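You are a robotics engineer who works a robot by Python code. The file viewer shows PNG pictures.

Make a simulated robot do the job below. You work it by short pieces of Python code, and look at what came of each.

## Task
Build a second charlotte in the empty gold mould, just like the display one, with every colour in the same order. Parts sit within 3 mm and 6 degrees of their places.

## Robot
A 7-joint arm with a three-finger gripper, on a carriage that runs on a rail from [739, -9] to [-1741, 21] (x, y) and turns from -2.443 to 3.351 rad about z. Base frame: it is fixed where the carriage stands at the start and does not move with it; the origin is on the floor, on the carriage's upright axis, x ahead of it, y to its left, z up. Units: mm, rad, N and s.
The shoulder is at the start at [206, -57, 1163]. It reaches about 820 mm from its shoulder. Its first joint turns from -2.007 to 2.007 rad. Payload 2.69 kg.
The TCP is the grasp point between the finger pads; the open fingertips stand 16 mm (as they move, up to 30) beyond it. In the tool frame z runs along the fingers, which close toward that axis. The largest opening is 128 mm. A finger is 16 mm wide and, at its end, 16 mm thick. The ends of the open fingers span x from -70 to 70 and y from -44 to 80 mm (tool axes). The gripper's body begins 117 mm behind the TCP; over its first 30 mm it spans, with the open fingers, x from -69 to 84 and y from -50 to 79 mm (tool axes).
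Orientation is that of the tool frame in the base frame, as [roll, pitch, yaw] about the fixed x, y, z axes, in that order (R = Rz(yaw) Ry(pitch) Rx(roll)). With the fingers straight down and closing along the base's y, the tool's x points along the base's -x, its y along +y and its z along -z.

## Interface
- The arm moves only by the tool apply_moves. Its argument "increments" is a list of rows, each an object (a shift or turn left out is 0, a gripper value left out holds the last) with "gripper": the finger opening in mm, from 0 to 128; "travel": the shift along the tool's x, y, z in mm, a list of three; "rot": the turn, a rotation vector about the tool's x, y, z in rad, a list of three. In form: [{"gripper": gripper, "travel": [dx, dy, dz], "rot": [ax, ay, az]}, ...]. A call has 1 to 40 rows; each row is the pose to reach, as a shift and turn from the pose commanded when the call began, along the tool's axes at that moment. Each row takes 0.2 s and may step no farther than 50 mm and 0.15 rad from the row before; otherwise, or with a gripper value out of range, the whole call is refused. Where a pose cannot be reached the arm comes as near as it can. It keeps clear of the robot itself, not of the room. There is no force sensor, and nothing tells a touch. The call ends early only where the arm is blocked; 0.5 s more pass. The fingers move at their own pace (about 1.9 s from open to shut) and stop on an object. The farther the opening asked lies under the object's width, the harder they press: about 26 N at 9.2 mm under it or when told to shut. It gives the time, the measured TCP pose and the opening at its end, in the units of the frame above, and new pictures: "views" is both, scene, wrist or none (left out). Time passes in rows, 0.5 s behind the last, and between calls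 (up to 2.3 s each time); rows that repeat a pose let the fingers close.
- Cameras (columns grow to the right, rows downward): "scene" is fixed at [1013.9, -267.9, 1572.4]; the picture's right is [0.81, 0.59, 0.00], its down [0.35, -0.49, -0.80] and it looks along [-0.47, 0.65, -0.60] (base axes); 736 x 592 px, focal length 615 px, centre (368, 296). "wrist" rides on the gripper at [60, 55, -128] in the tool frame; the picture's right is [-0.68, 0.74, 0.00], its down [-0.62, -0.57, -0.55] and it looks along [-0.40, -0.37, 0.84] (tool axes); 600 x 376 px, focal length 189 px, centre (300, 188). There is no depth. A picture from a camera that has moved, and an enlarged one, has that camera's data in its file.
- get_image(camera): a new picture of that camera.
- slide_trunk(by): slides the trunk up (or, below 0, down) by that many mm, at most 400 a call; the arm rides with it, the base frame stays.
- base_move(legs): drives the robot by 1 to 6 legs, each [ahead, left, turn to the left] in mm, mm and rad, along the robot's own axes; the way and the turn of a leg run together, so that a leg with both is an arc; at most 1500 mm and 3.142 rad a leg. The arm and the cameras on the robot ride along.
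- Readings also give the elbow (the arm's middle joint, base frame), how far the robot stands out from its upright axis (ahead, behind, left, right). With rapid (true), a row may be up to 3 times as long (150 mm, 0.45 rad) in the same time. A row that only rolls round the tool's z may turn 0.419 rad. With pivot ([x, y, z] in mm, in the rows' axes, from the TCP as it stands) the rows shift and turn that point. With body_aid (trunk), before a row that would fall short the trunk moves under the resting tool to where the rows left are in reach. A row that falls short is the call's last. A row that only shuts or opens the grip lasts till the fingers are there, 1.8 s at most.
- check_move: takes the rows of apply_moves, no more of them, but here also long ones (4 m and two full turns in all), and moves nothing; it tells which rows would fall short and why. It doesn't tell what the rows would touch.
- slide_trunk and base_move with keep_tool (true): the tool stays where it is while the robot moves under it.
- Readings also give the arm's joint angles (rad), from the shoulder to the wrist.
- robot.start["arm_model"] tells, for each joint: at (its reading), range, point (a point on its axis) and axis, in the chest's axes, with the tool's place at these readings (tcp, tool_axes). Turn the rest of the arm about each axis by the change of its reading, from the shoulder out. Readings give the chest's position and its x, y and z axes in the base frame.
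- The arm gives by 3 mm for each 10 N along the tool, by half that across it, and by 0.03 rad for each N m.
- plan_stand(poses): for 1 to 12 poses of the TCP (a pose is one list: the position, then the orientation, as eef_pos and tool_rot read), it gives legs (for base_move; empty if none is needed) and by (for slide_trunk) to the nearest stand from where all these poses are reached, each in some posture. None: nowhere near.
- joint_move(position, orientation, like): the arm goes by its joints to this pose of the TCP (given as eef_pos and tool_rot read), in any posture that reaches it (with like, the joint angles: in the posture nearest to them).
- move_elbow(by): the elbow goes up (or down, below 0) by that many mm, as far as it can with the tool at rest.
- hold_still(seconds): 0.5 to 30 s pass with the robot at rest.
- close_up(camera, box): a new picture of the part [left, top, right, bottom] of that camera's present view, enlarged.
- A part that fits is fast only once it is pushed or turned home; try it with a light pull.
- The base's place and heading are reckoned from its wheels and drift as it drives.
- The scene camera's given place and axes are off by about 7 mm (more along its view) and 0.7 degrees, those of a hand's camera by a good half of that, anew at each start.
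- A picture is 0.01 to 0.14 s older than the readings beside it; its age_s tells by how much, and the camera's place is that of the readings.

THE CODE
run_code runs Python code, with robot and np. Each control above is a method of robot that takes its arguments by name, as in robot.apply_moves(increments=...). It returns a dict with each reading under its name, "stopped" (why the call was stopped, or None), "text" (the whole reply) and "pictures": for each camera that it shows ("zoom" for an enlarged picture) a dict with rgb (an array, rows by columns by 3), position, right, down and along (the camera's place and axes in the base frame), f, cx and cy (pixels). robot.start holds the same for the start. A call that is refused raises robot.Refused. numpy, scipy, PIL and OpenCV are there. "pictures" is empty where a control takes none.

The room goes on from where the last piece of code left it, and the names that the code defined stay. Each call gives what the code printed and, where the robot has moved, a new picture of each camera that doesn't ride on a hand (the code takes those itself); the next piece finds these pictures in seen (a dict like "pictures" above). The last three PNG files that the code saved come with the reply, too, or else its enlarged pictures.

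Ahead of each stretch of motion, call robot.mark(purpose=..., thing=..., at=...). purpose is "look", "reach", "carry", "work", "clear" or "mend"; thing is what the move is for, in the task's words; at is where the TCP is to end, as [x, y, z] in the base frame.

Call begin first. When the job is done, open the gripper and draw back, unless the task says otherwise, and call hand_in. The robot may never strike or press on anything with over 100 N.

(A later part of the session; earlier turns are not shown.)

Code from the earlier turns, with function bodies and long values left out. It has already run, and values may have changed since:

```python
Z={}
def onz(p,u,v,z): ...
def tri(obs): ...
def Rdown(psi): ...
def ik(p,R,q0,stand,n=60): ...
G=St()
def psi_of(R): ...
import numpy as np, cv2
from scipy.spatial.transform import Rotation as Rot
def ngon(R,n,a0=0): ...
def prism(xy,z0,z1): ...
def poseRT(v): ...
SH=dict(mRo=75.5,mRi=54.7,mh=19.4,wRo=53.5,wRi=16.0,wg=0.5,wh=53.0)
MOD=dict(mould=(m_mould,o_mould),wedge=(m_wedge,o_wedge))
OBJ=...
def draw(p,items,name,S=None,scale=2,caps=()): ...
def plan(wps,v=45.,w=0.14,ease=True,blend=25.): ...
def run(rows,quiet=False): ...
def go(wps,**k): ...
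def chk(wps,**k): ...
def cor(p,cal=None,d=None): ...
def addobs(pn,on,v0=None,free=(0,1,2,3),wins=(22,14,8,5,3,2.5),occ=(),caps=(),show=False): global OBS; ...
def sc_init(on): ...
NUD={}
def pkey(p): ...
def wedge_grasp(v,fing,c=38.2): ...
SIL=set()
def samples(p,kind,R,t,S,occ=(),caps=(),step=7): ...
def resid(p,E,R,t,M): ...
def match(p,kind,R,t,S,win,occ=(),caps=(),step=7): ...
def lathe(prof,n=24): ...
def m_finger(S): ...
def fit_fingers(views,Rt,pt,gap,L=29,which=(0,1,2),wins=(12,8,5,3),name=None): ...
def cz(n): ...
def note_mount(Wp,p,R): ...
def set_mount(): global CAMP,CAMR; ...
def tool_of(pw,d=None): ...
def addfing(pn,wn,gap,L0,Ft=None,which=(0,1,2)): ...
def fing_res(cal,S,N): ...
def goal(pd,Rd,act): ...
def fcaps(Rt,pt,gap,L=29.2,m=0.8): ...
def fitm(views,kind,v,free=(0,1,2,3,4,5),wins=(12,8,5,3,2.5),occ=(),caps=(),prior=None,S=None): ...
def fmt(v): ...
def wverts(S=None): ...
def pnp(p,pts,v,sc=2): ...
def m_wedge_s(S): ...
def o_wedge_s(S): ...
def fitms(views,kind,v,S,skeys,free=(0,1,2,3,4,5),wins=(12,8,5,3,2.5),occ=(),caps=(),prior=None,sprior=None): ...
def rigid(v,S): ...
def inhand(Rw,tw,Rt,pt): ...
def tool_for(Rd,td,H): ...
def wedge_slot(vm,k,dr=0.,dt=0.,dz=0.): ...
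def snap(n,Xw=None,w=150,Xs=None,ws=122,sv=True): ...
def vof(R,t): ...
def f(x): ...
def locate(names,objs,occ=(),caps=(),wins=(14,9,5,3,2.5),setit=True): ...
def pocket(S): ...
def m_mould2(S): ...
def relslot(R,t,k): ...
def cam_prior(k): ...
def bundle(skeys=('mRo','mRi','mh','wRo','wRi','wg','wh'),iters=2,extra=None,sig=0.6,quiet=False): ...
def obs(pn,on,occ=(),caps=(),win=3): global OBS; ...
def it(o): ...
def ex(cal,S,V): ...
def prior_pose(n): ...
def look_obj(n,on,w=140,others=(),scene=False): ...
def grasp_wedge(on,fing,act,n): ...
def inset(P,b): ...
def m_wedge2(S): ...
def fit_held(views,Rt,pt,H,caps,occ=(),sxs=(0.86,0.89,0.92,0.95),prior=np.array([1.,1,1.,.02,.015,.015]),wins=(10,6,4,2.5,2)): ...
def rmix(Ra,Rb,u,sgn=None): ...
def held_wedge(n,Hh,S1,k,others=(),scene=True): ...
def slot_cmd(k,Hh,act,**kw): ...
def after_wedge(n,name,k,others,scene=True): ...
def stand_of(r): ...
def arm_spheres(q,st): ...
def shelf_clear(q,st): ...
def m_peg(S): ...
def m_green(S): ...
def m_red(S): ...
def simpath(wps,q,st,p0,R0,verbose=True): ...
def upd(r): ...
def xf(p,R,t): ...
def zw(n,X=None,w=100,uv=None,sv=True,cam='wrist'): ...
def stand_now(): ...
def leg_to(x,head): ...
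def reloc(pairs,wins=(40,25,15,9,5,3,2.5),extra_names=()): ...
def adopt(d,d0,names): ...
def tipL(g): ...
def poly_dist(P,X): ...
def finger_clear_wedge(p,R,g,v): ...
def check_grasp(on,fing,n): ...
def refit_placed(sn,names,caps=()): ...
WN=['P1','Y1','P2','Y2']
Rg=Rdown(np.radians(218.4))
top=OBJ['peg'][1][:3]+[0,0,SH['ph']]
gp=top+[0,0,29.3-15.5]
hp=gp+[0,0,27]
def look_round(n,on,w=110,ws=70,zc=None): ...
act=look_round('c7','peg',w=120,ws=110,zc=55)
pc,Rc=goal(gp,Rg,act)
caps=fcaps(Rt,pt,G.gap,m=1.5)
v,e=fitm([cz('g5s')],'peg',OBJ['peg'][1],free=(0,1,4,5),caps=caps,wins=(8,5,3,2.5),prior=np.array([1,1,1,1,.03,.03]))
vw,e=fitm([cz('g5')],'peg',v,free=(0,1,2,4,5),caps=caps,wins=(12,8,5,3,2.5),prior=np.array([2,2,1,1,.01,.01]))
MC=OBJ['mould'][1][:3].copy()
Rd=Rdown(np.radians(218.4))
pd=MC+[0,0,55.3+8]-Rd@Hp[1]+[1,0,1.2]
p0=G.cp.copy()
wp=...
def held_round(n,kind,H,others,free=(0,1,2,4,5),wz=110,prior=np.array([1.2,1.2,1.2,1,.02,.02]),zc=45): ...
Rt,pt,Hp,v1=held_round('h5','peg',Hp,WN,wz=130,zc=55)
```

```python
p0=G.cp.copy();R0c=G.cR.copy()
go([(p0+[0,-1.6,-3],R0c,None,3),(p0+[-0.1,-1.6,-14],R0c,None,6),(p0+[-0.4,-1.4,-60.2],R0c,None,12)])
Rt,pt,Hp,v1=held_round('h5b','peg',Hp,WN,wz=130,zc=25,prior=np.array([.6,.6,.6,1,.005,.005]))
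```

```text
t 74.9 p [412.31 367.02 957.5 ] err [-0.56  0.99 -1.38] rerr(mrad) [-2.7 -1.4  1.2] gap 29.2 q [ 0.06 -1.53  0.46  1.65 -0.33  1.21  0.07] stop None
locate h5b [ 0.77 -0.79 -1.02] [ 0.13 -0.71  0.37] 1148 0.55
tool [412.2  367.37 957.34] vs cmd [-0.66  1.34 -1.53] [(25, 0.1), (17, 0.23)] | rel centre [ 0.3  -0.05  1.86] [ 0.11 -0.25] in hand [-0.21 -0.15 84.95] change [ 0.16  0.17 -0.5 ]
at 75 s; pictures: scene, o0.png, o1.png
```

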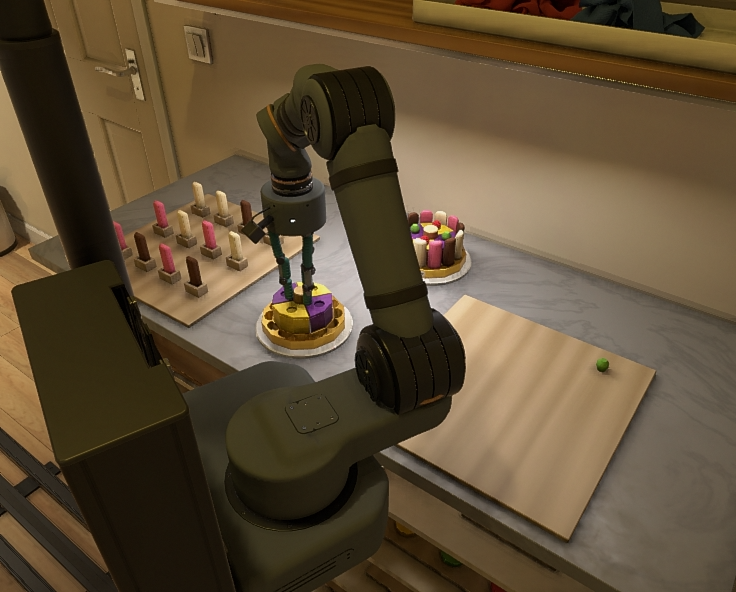

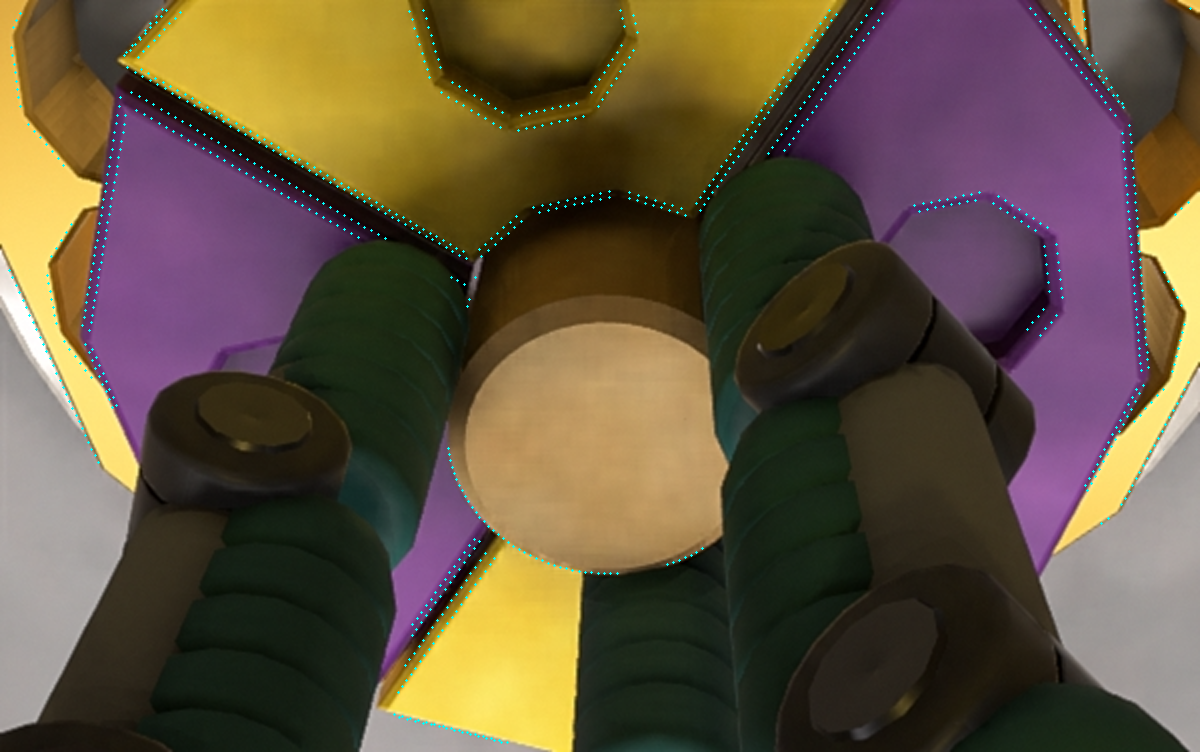

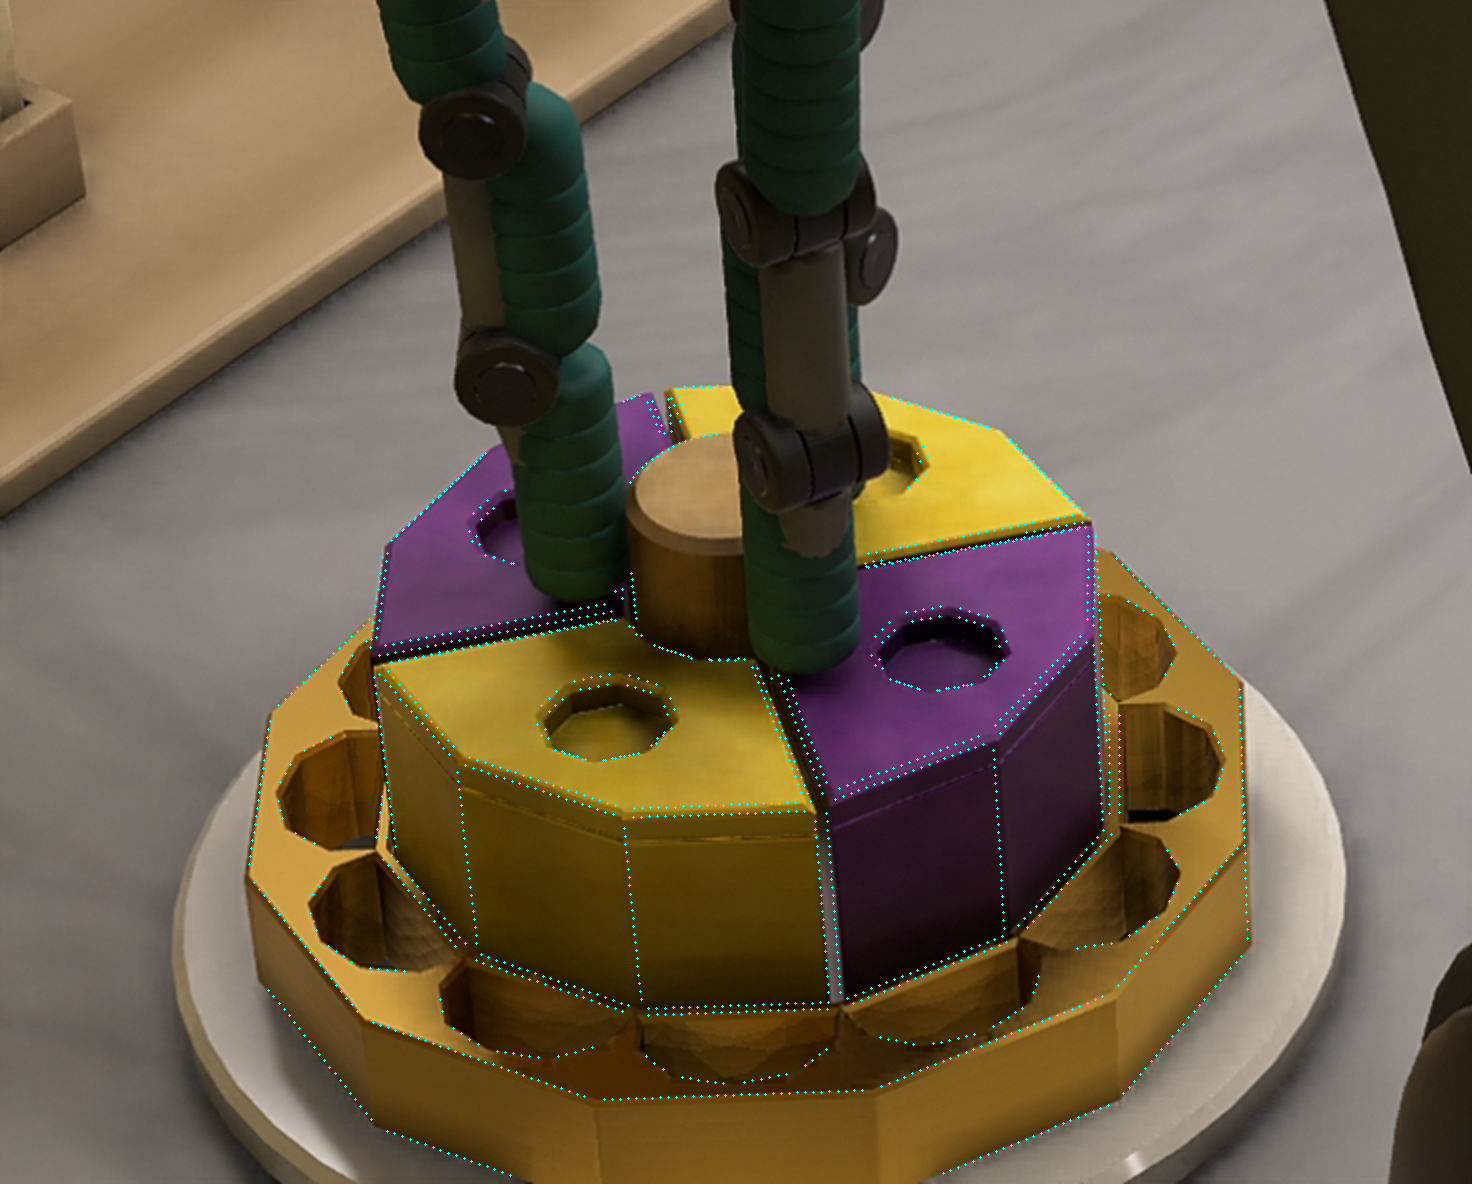

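```python
SH.update(gR=9.7,gz=12.0,gh=20.6,gt=4.4,gb=6.8,rR=10.2)
def berry_prof(S,R):
    zs=np.linspace(S['gz']-5,S['gh'],9);rr=np.sqrt(np.maximum(R*R-(zs-S['gz'])**2,1));return [(S['gb'],0)]+list(zip(rr,zs))
MOD['green']=(lambda S:lathe(berry_prof(S,S['gR']),32),lambda S:[prism(ngon(9.5,10),6,19),prism(ngon(6.8,10),0,21)],lambda X,S:(X[:,2]<0.5)|(X[:,2]>7.5))
MOD['red']=(lambda S:lathe(berry_prof(S,S['rR']),32),MOD['green'][1],lambda X,S:(X[:,2]<0.5)|(X[:,2]>7.5))
v,S2,e=fitms([cz('berg'),cz('e2_bg1'),cz('ber')],'green',OBJ['bg1'][1]-[0,0,0.8,0,0,0],SH,('gR','gz','gh','gb'),free=(0,1,2),wins=(14,8,5,3,2.5),prior=np.array([3,3,1.5,1,1,1]),sprior=1.0,caps=fcaps(*tool_of(Z['e2_bg1'],NUD[pkey(Z['e2_bg1'])]),61.8,m=0));print(v[:3],[round(S2[k],2) for k in('gR','gz','gh','gb')],e)
draw(cz('berg'),[('green',*poseRT(v))],'o0.png',S=S2,scale=1);draw(cz('e2_bg1'),[('green',*poseRT(v))],'o1.png',S=S2)
robot.mark(purpose='clear',thing='centre peg',at=list(G.cp+[0,0,28]))
p0=G.cp.copy();R0c=G.cR.copy()
run([(p0,R0c,38)]+plan([(p0+[0,0,28],R0c,40,16)]))
snap('r5',w=230,Xs=[*MC[:2],925],Xw=[*MC[:2],915],sv=False)
act=prior_pose('r5');caps=fcaps(*act,G.gap,m=2.5);OBJ['PEG']=['peg',v1.copy()]
refit_placed('r5s',WN,caps)
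act=locate(['r5'],['mould']+WN,occ=[it('PEG')],caps=caps)
vp,e=fitm([cz('r5'),cz('r5s')],'peg',v1,free=(0,1,2),occ=[it(x) for x in WN],caps=caps,wins=(6,4,2.5));OBJ['PEG'][1]=vp;print(vp[:3]-MC,e)
draw(cz('r5s'),[it(x) for x in ['mould','PEG']+WN],'o2.png',caps=caps)
```

```text
[569.25 456.5  866.11] [np.float64(9.95), np.float64(11.42), np.float64(20.43), np.float64(6.8)] [(119, 0.66), (41, 0.66), (49, 0.26)]
t 76.7 p [411.61 365.22 985.6 ] err [-1.26 -0.81 -1.28] rerr(mrad) [-1.2 -0.2  2.2] gap 40.2 q [ 0.02 -1.49  0.41  1.62 -0.37  1.32  0.04] stop None
P1 [(167, 0.4)] [-0.13  0.03  1.8 ] [-0.07  0.    0.  ]
Y1 [(131, 0.4)] [ 0.04 -0.23  1.8 ] [0.16 0.   0.  ]
P2 [(275, 0.37)] [-0.42  0.57  1.8 ] [0.15 0.   0.  ]
Y2 [(283, 0.5)] [ 0.01 -0.02  1.8 ] [0.34 0.   0.  ]
locate r5 [ 0.76 -0.96 -0.35] [-0.63  0.11 -0.35] 571 0.47
[ 1.1  -0.43  0.43] [(33, 0.1), (37, 0.28)]
at 77 s; pictures: scene, o0.png, o1.png, o2.png
```

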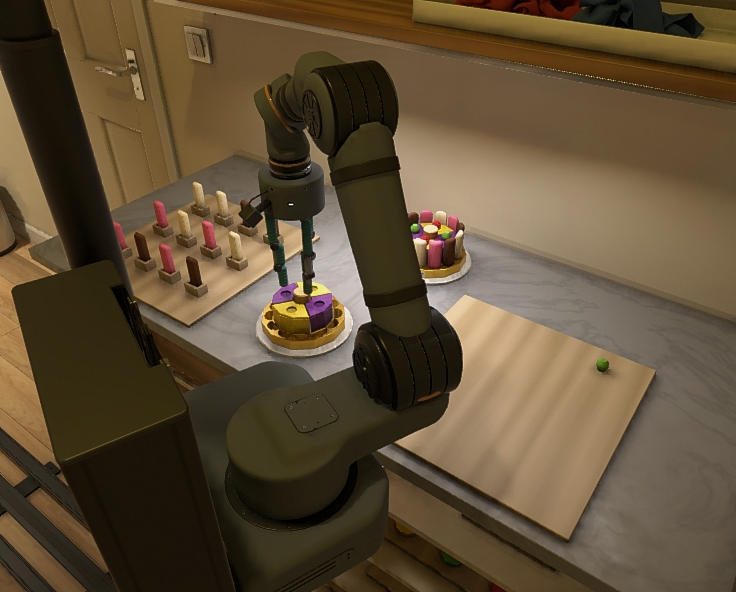

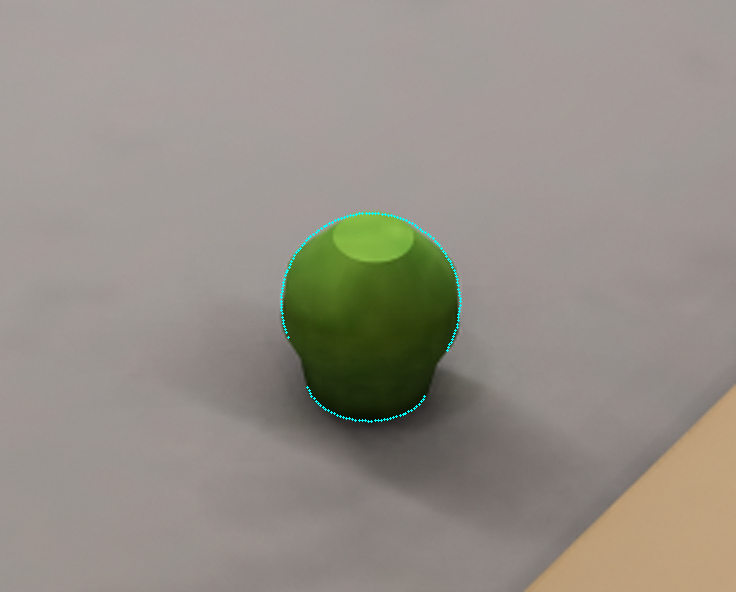

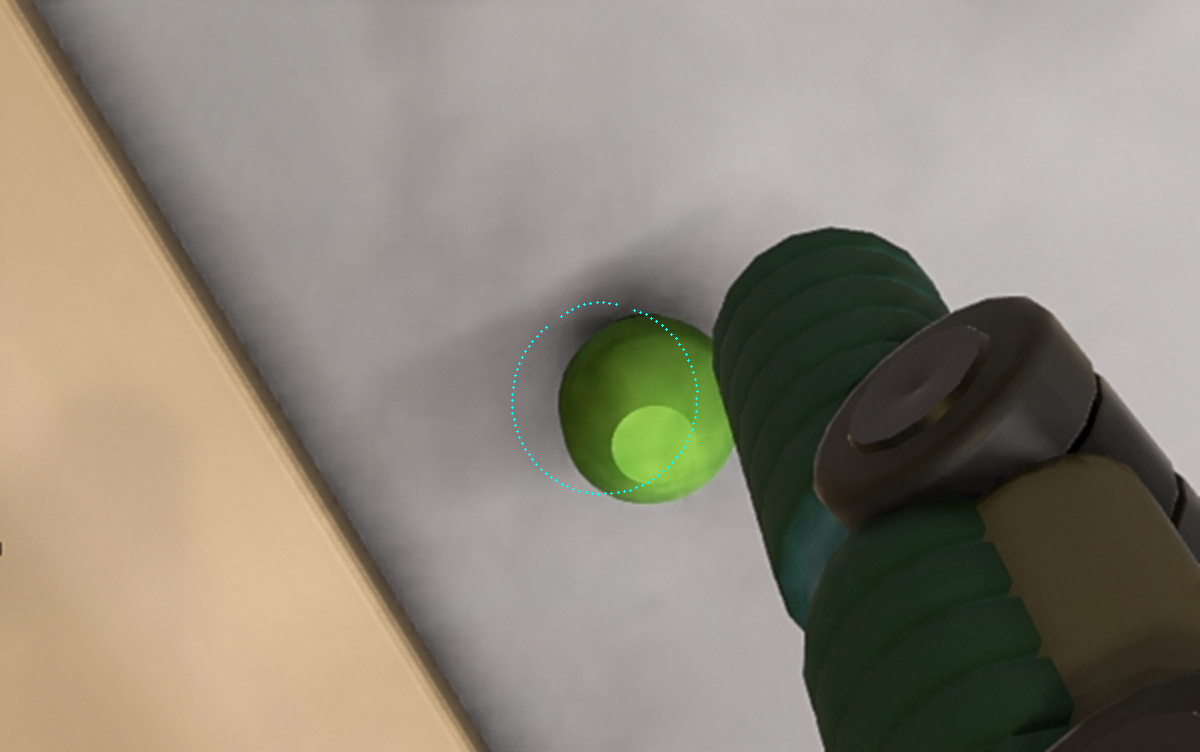

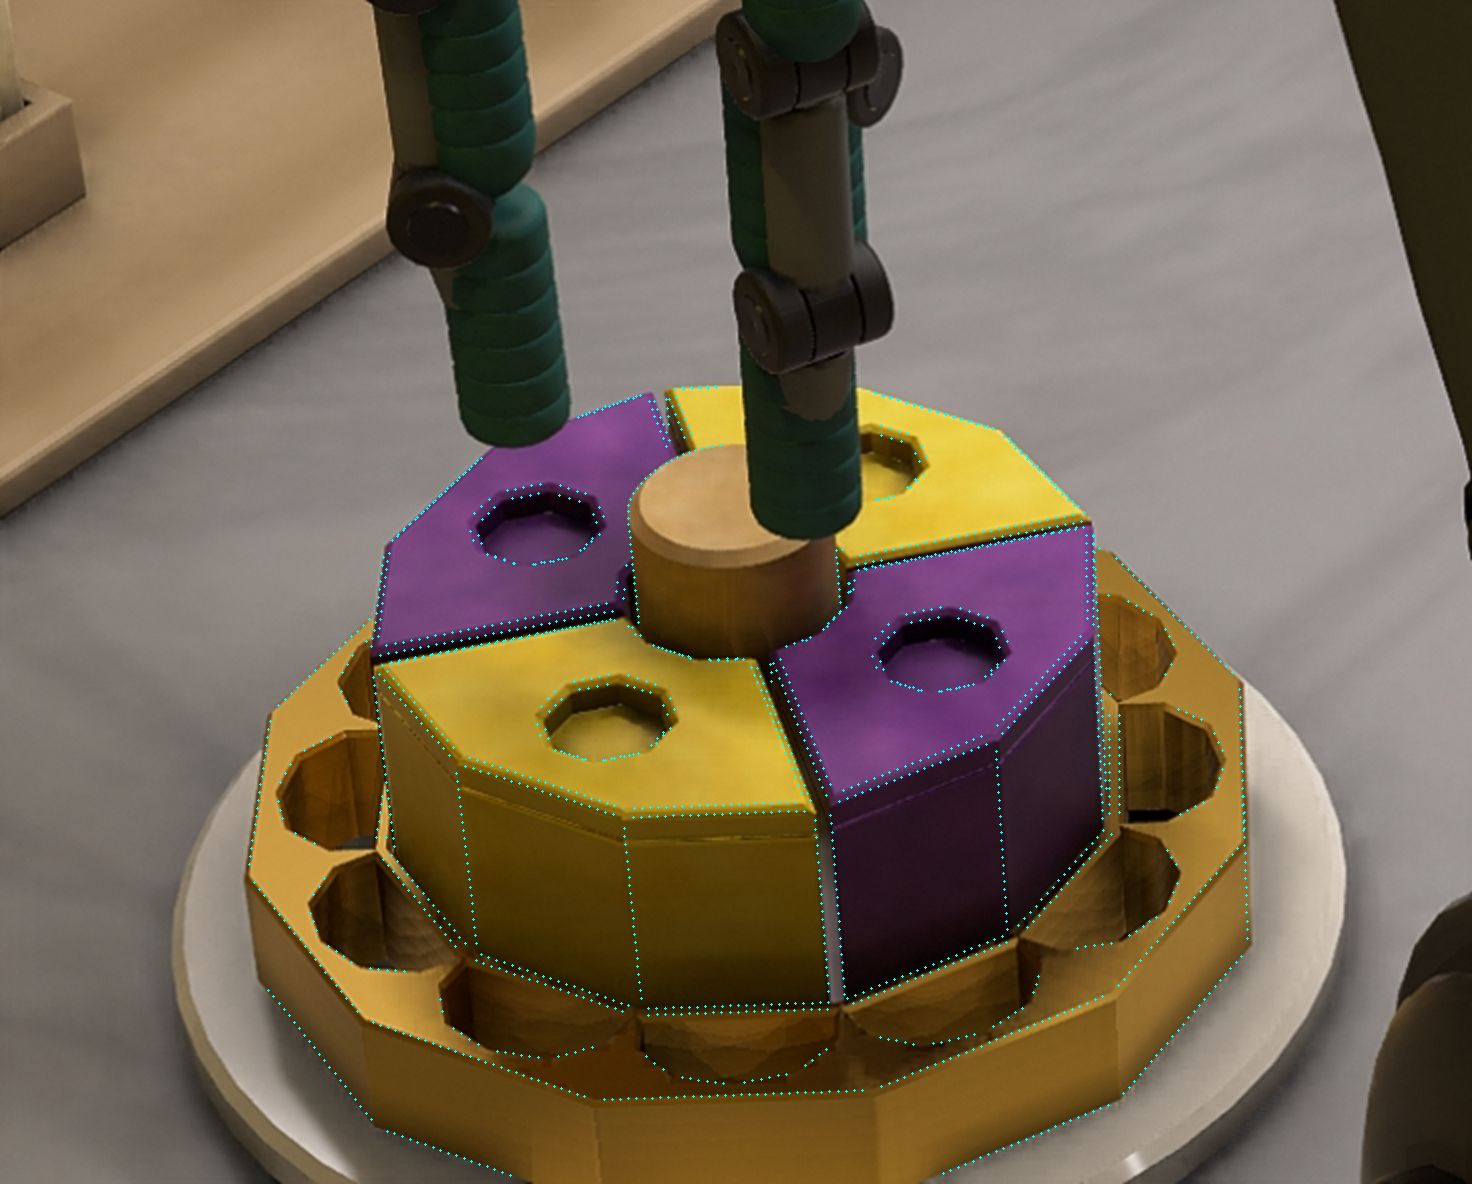

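```python
X,e=tri([(cz('berg'),373,237),(cz('e2_bg1'),326,222.5)]);print(X,e)
cp0=fcaps(*tool_of(Z['e2_bg1'],NUD[pkey(Z['e2_bg1'])]),61.8,m=0)
v,S2,e=fitms([cz('berg'),cz('e2_bg1'),cz('ber')],'green',[X[0],X[1],X[2]-20.5,0,0,0],SH,('gR','gz','gh','gb'),free=(0,1,2),wins=(6,4,3,2.5),prior=np.array([1,1,1,1,1,1]),sprior=1.0,caps=cp0);print(v[:3],[round(S2[k],2) for k in('gR','gz','gh','gb')],e)
OBJ['bg1'][1]=v
for k in('gR','gz','gh','gb'):SH[k]=S2[k]
draw(cz('e2_bg1'),[('green',*poseRT(v))],'o0.png',scale=1)
ZCN=v[2]
for n,uv in [('br1',(292,35)),('br2',(232,509))]:
    X=onz(cz('ber'),*uv,ZCN+SH['gh'])
    v,S2,e=fitms([cz('ber'),cz('e2_'+n)],'red',[X[0],X[1],ZCN,0,0,0],SH,('rR',),free=(0,1,2),wins=(8,5,4),prior=np.array([2,2,.7,1,1,1]),sprior=1.0);print(n,v[:3],S2['rR'],e);OBJ[n][1]=v
    draw(cz('e2_'+n),[('red',*poseRT(v))],'o_%s.png'%n,S=S2,scale=1)
SH['rR']=S2['rR']
zw('bg2s',OBJ['bg2'][1][:3]+[0,0,10],60,cam='scene',sv=False)
v,e=fitm([cz('bg2s')],'green',OBJ['bg2'][1]+[-1,1.5,-1.4,0,0,0],free=(0,1),wins=(16,10,5,3));print(v[:3],e);OBJ['bg2'][1]=v
```

```text
[566.3  461.43 882.35] [0.11, 0.11]
[566.1  461.69 861.11] [np.float64(10.1), np.float64(11.42), np.float64(20.55), np.float64(6.89)] [(109, 0.53), (56, 0.48), (49, 0.33)]
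br1 [463.85 531.4  861.22] 9.19603360448652 [(43, 0.56), (65, 1.21)]
br2 [577.54 339.01 861.29] 9.55250868203312 [(50, 1.16), (97, 0.85)]
[889.52 558.44 869.9 ] [(102, 0.58)]
at 77 s; pictures: o0.png, o_br1.png, o_br2.png
```

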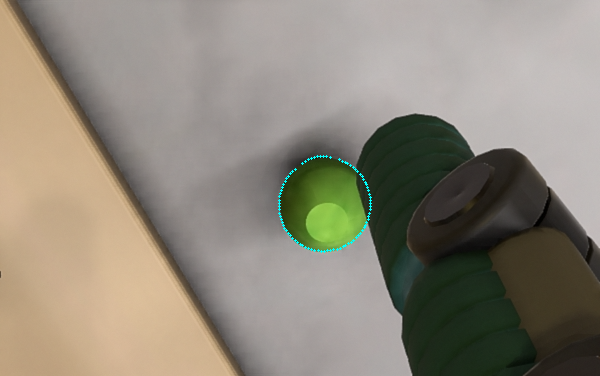

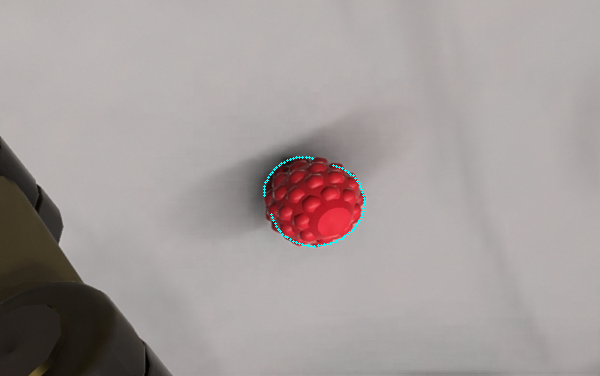

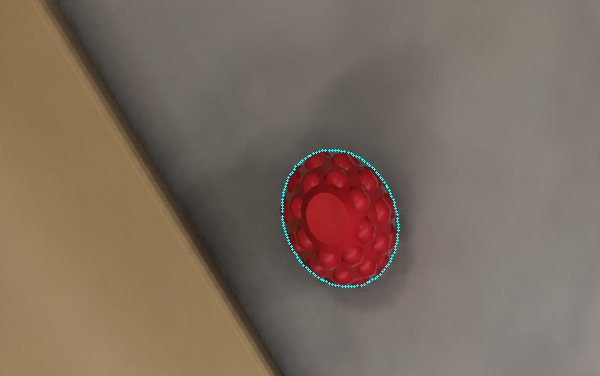

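```python
def simwp(wp,**k):
    q=G.q.copy();st=stand_now();m=999;em=0
    for p_,R_,g_ in plan(wp,**k):
        q,e,pts=ik(p_,R_,q,st);m=min(m,shelf_clear(q,st));em=max(em,e)
    print('sim: shelf',round(m),'err',round(em,1),'q',q);return m
Rg=Rdown(np.radians(248.4));B=OBJ['bg2'][1][:3]
hp=B+[0,0,29.4+29]
robot.mark(purpose='reach',thing='far green berry',at=list(B+[0,0,34]))
wp=[(G.cp+[70,20,0],rmix(G.cR,Rg,0.2),36),(np.array([720,470,950.]),rmix(G.cR,Rg,0.75),36),(hp+[-30,-15,5],Rg,36),(hp,Rg,36,22)]
if simwp(wp,v=48)>20:
    chk(wp,v=48);go(wp,v=48)
    act=look_round('c8','bg2',w=100,ws=100,zc=20)
```

```text
sim: shelf 43 err 0.0 q [ 0.58 -0.78  0.69  1.38 -0.35  1.27 -1.74]
every row is in reach
t 80.1 p [887.79 558.71 927.7 ] err [-1.73  0.27 -0.6 ] rerr(mrad) [-2.2 -1.3  0.6] gap 36.5 q [ 0.55 -0.74  0.68  1.39 -0.35  1.26 -1.75] stop None
locate c8 [ 0.78 -1.74 -1.39] [-0.76 -0.34 -0.02] 76 0.44
tool-cmd [-1.94  0.84 -1.43] [-2.8  -0.67  0.54]
at 80 s; pictures: scene, o0.png, o1.png
```

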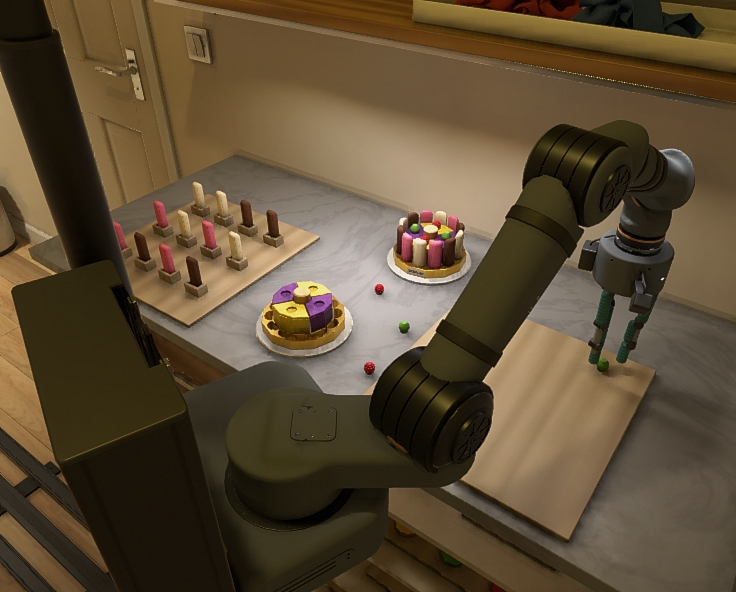

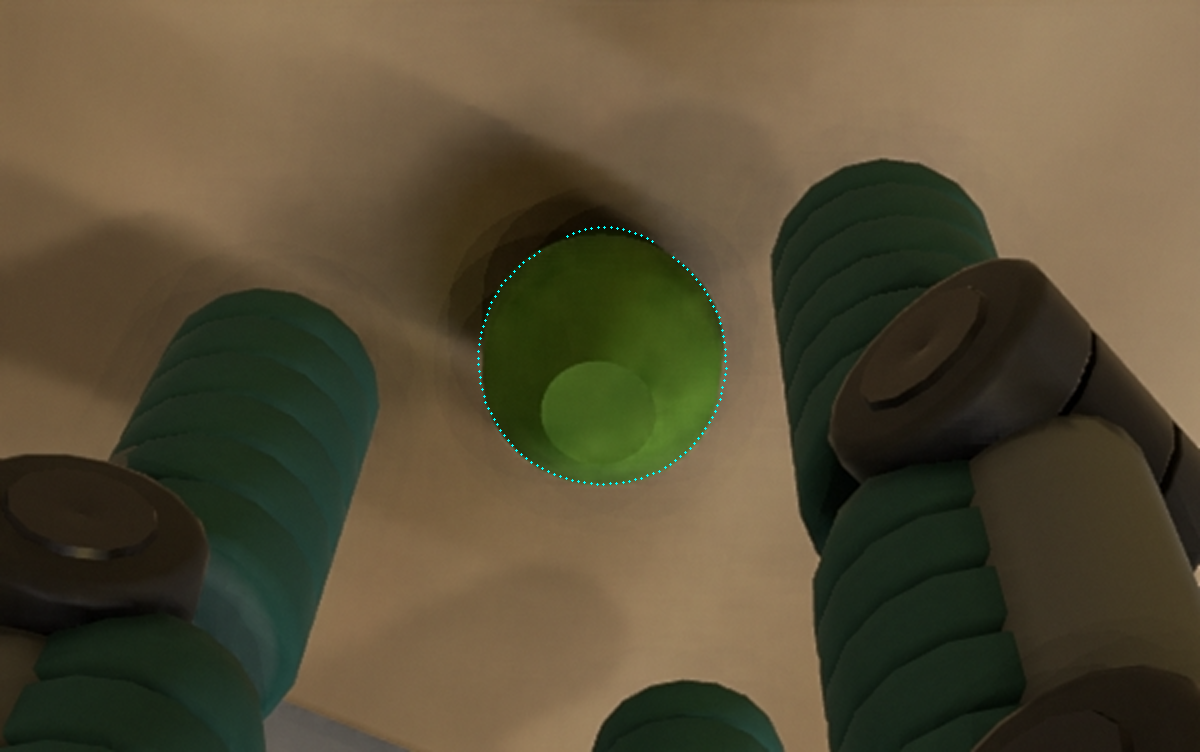

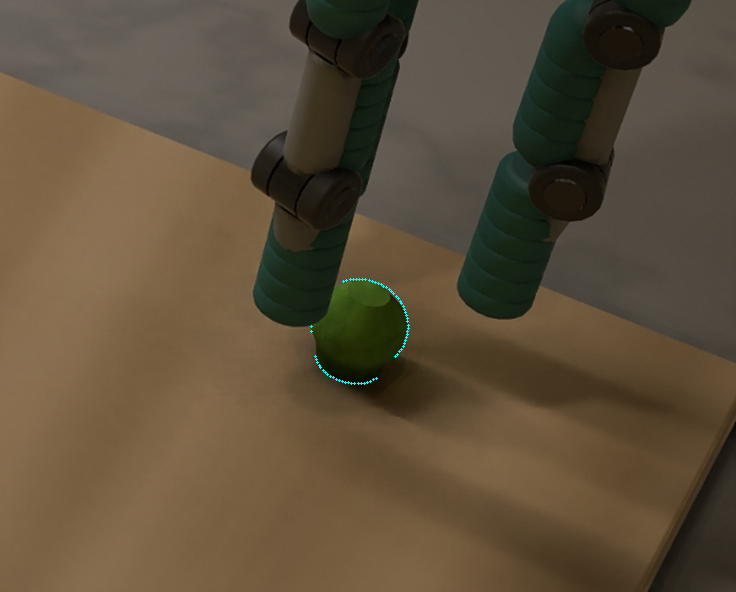

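```python
def tipL(g): return 29.6-70*(1-np.sqrt(1-((g/2+8-31)/70)**2))
def grasp_berry(on,Rg,act,n,g=14.5):
    B=OBJ[on][1][:3];kind=OBJ[on][0]
    pc,Rc=goal(B+[0,0,5+28.4],Rg,act);pc[:2]=G.cp[:2]+0.85*(pc[:2]-G.cp[:2])
    run(plan([(pc+[0,0,15],Rc,31,9),(pc,Rc,31,9)])+[(pc,Rc,g)])
    snap(n,G.p+G.R@[0,0,22],100,Xs=G.p+G.R@[0,0,22],ws=100,sv=False)
    Rt,pt=prior_pose(n);caps=fcaps(Rt,pt,G.gap,L=28.4,m=0.3)
    H=(Rt.T@np.eye(3),np.array([0,0,pt[2]-B[2]]))
    v=vof(Rt@H[0],pt+Rt@H[1]);print('in hand z',H[1][2])
    draw(cz(n),[(kind,*poseRT(v))],'o0.png',caps=caps);draw(cz(n+'s'),[(kind,*poseRT(v))],'o1.png',caps=caps,scale=1)
    return H
Hb=grasp_berry('bg2',Rg,act,'g6')
```

```text
t 82.1 p [889.79 558.31 905.2 ] err [-1.38  0.59  0.47] rerr(mrad) [-1.9  0.  -0.9] gap 18.8 q [ 0.57 -0.76  0.72  1.43 -0.32  1.17 -1.72] stop None
in hand z 34.800317946925475
at 82 s; pictures: scene, o0.png, o1.png
```

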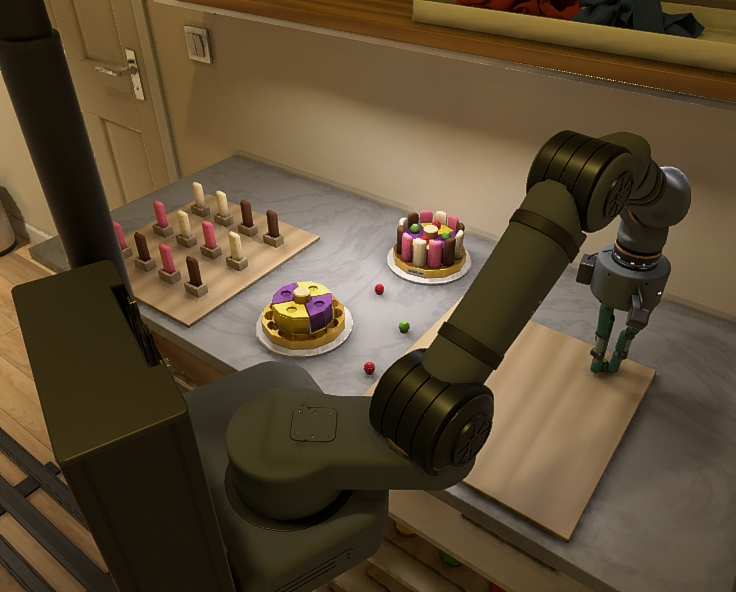

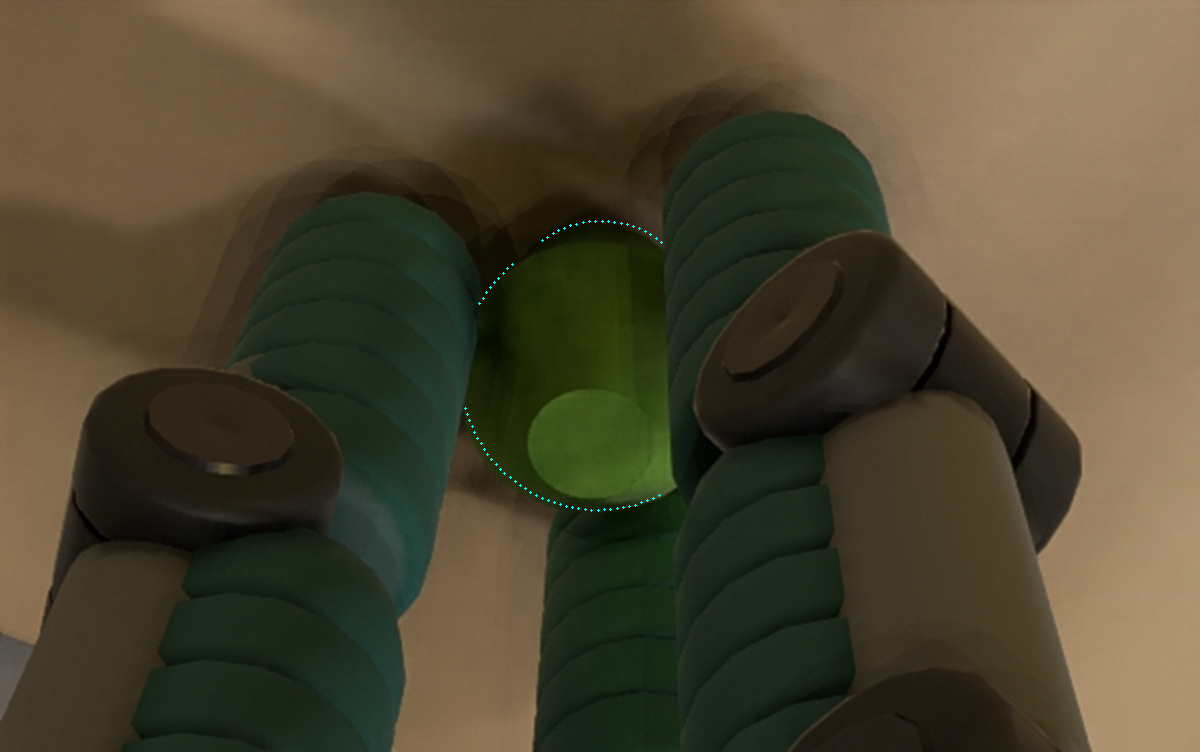

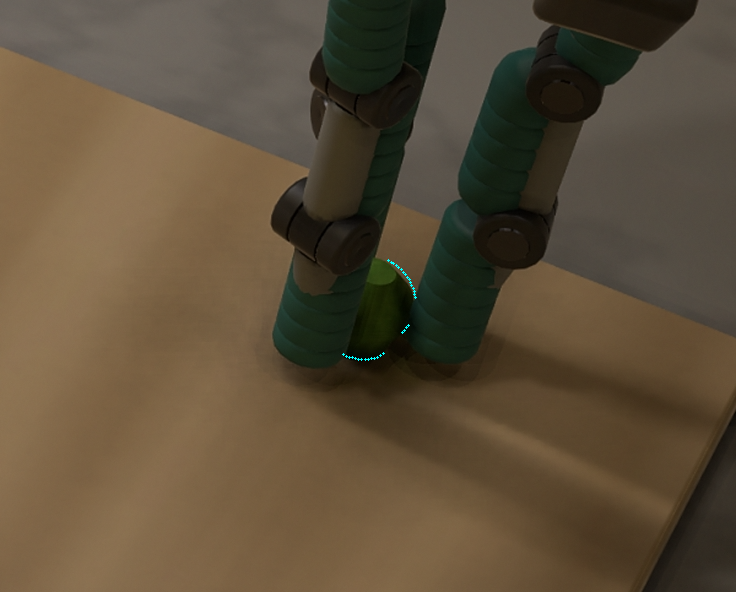

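```python
def dimple(o): R,t=poseRT(OBJ[o][1]);return t+R@[SH['dx']-30,0,SH['wh']+SH['wbz']]
PLACED=WN+['PEG']
def held_berry(n,kind,Hb,o):
    snap(n,w=230,Xs=[*MC[:2],925],Xw=(MC*[1,1,0]+G.p*[1,1,0])/2+[0,0,920],sv=False);zw(n+'z',G.p+G.R@[0,0,28],110,sv=False)
    Rt,pt=prior_pose(n);caps=fcaps(Rt,pt,G.gap,L=28.4,m=2)
    Rt,pt=locate([n,n+'z'],['mould']+[x for x in PLACED if OBJ[x][0] in('wedge','peg')],occ=[(kind,Rt@Hb[0],pt+Rt@Hb[1])]+[it(x) for x in PLACED if OBJ[x][0] not in('wedge','peg')],caps=caps);caps=fcaps(Rt,pt,G.gap,L=28.4,m=0.3)
    occ=[it(x) for x in ['mould']+PLACED];views=[cz(n+'z'),cz(n+'s')]
    v0=vof(Rt@Hb[0],pt+Rt@Hb[1])
    v1,e=fitm(views,kind,v0,free=(0,1,2),caps=caps,occ=occ,wins=(8,5,3),prior=np.array([.3,.3,.8,1,1,1]))
    print('tool',pt,'vs cmd',pt-G.cp,e,'| berry-dimple',v1[:3]-dimple(o),'(from hand only',v0[:3]-dimple(o),')')
    for j,p in enumerate(views): draw(p,[(kind,*poseRT(v1))]+occ,'o%d.png'%j,caps=caps)
    return Rt,pt,v1
D=dimple('P2');pd=D+[0,0,6.5+Hb[1][2]]+[1.2,-0.5,1.2];Rd=Rg
robot.mark(purpose='carry',thing='far green berry',at=list(pd-[0,0,11]))
p0=G.cp.copy()
wp=[(p0+[-3,-2,14],Rd,None,14),(p0+[-50,-28,30],Rd,None,36),(np.array([700,470,962.]),Rd,None,48),(pd+[45,10,8],Rd,None,48),(pd,Rd,None,20)]
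if simwp(wp)>20:
    go(wp);Rt,pt,v1=held_berry('h6','green',Hb,'P2')
```

```text
sim: shelf 45 err 0.0 q [ 0.06 -1.46  0.36  1.78 -0.32  1.18 -0.5 ]
t 85.6 p [447.4  370.84 965.5 ] err [ 0.35 -1.69 -2.82] rerr(mrad) [ 0.9  0.7 -1.4] gap 18.8 q [ 0.05 -1.46  0.35  1.79 -0.32  1.18 -0.5 ] stop None
locate h6 [ 1.4  -0.15  0.28] [-0.24 -2.27 -0.73] 1023 0.62
tool [447.01 372.5  966.59] vs cmd [-0.04 -0.03 -1.74] [(50, 0.4), (28, 0.74)] | berry-dimple [ 1.18 -0.25  6.43] (from hand only [ 1.15 -0.48  5.96] )
at 86 s; pictures: scene, o0.png, o1.png
```

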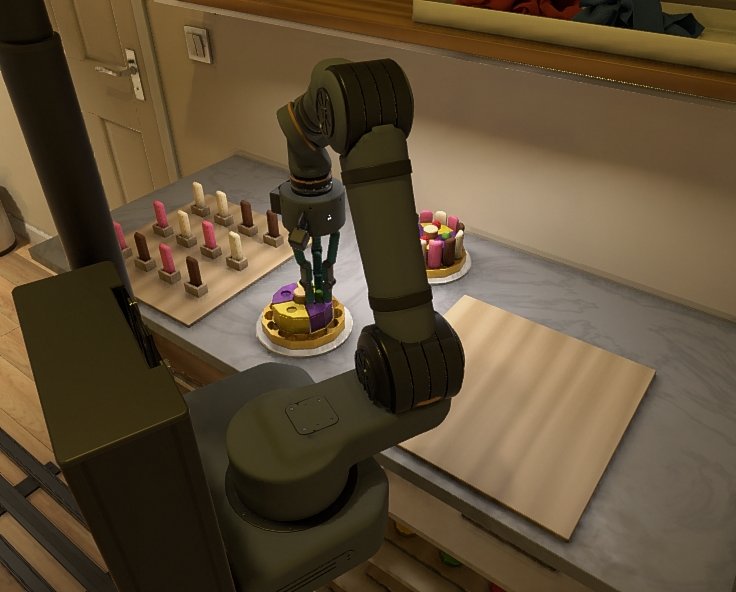

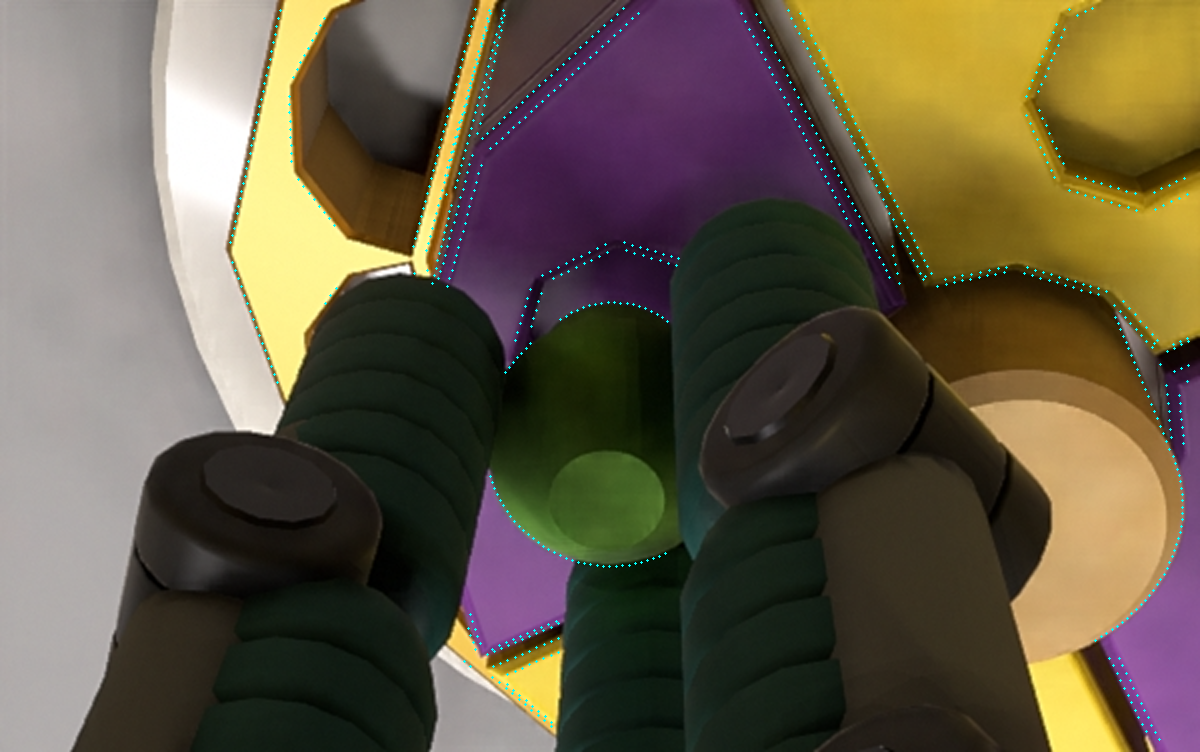

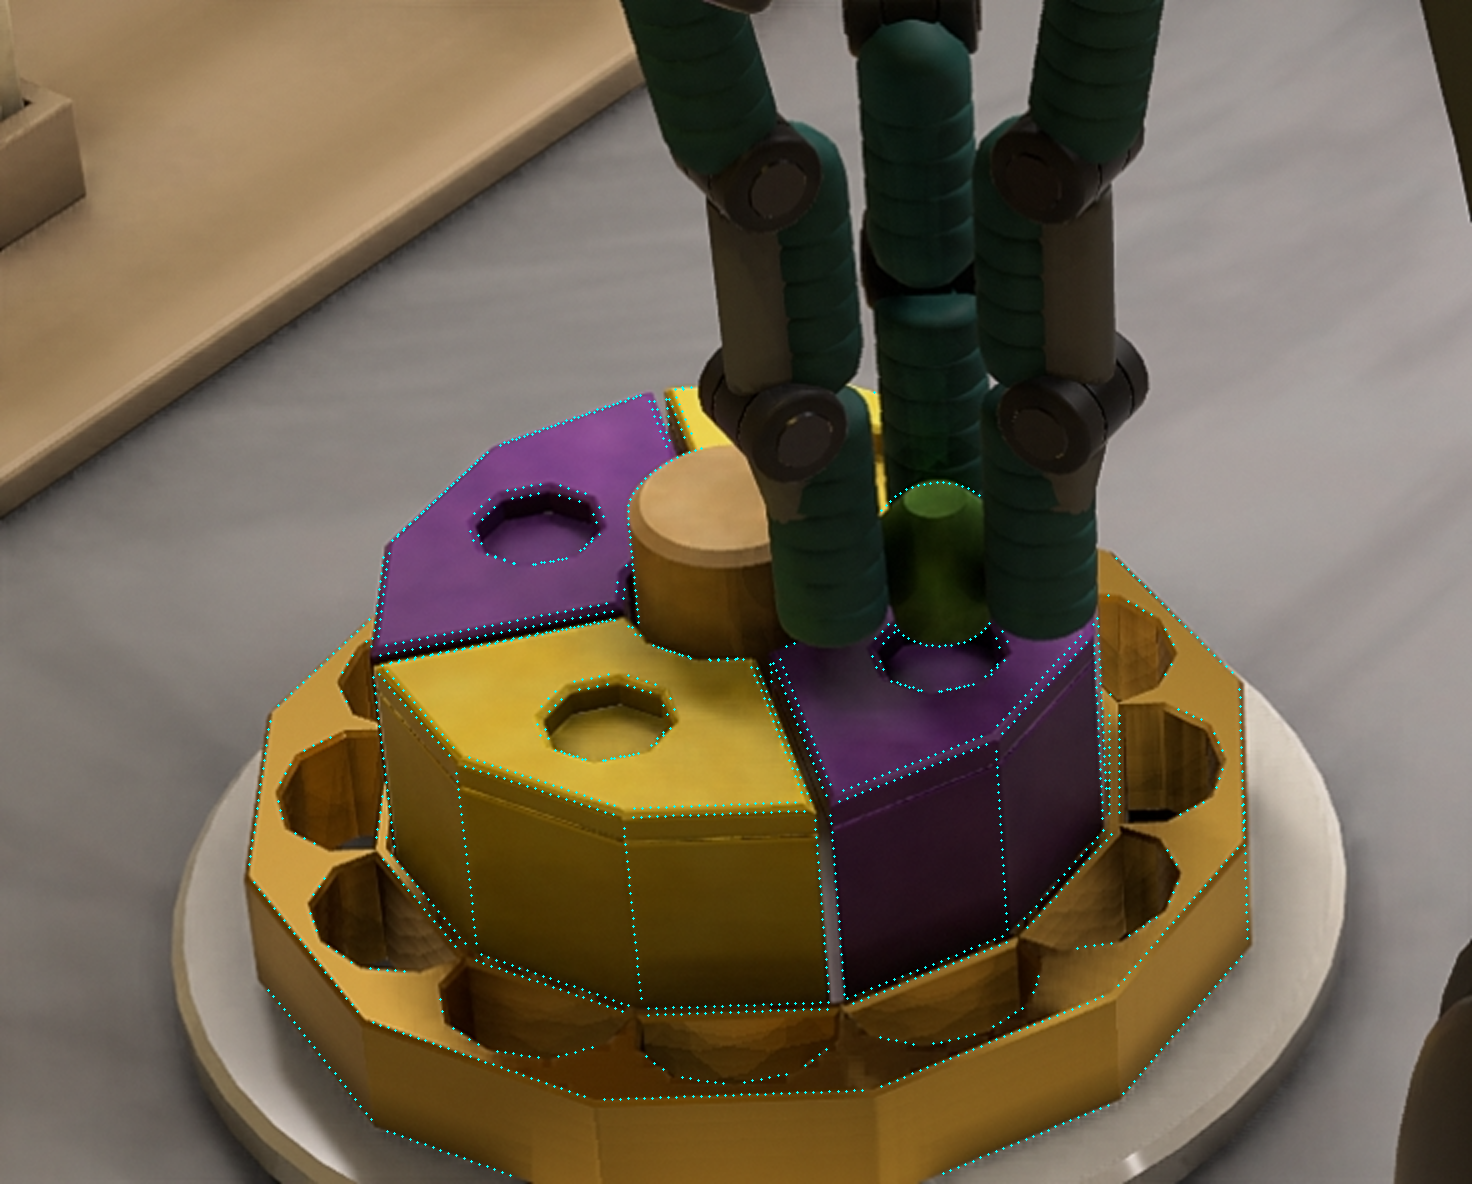

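```python
def lower_berry(Rt,pt,v1,o):
    D=dimple(o);d=D-v1[:3];dz=max(d[2]-5.0,D[2]+1.6+28.4-pt[2]);p0=G.cp.copy();Rc=Rdown(psi_of(G.cR))@Rdown(psi_of(Rt)).T@Rdown(psi_of(Rt))@Rt.T@G.cR if False else G.cR.copy()
    print('move',d[:2],dz)
    go([(p0+[d[0],d[1],-2.5],Rc,None,3),(p0+[d[0],d[1],dz],Rc,None,5)])
lower_berry(Rt,pt,v1,'P2');Hb=(Hb[0],Rt.T@(v1[:3]-pt))
Rt,pt,v1=held_berry('h6b','green',Hb,'P2')
```

```text
move [-1.18  0.25] -10.764312444717007
t 86.8 p [445.6  373.04 956.1 ] err [-0.28  0.26 -1.46] rerr(mrad) [ 2.8 -0.  -1.4] gap 18.8 q [ 0.1  -1.51  0.39  1.76 -0.32  1.16 -0.49] stop None
locate h6b [ 0.75 -0.39 -0.33] [ 0.15 -1.7  -1.63] 1006 0.41
tool [445.62 373.37 956.58] vs cmd [-0.26  0.6  -0.98] [(34, 0.48), (14, 1.09)] | berry-dimple [-0.18  0.64 -3.71] (from hand only [-0.24  0.66 -3.58] )
at 87 s; pictures: scene, o0.png, o1.png
```

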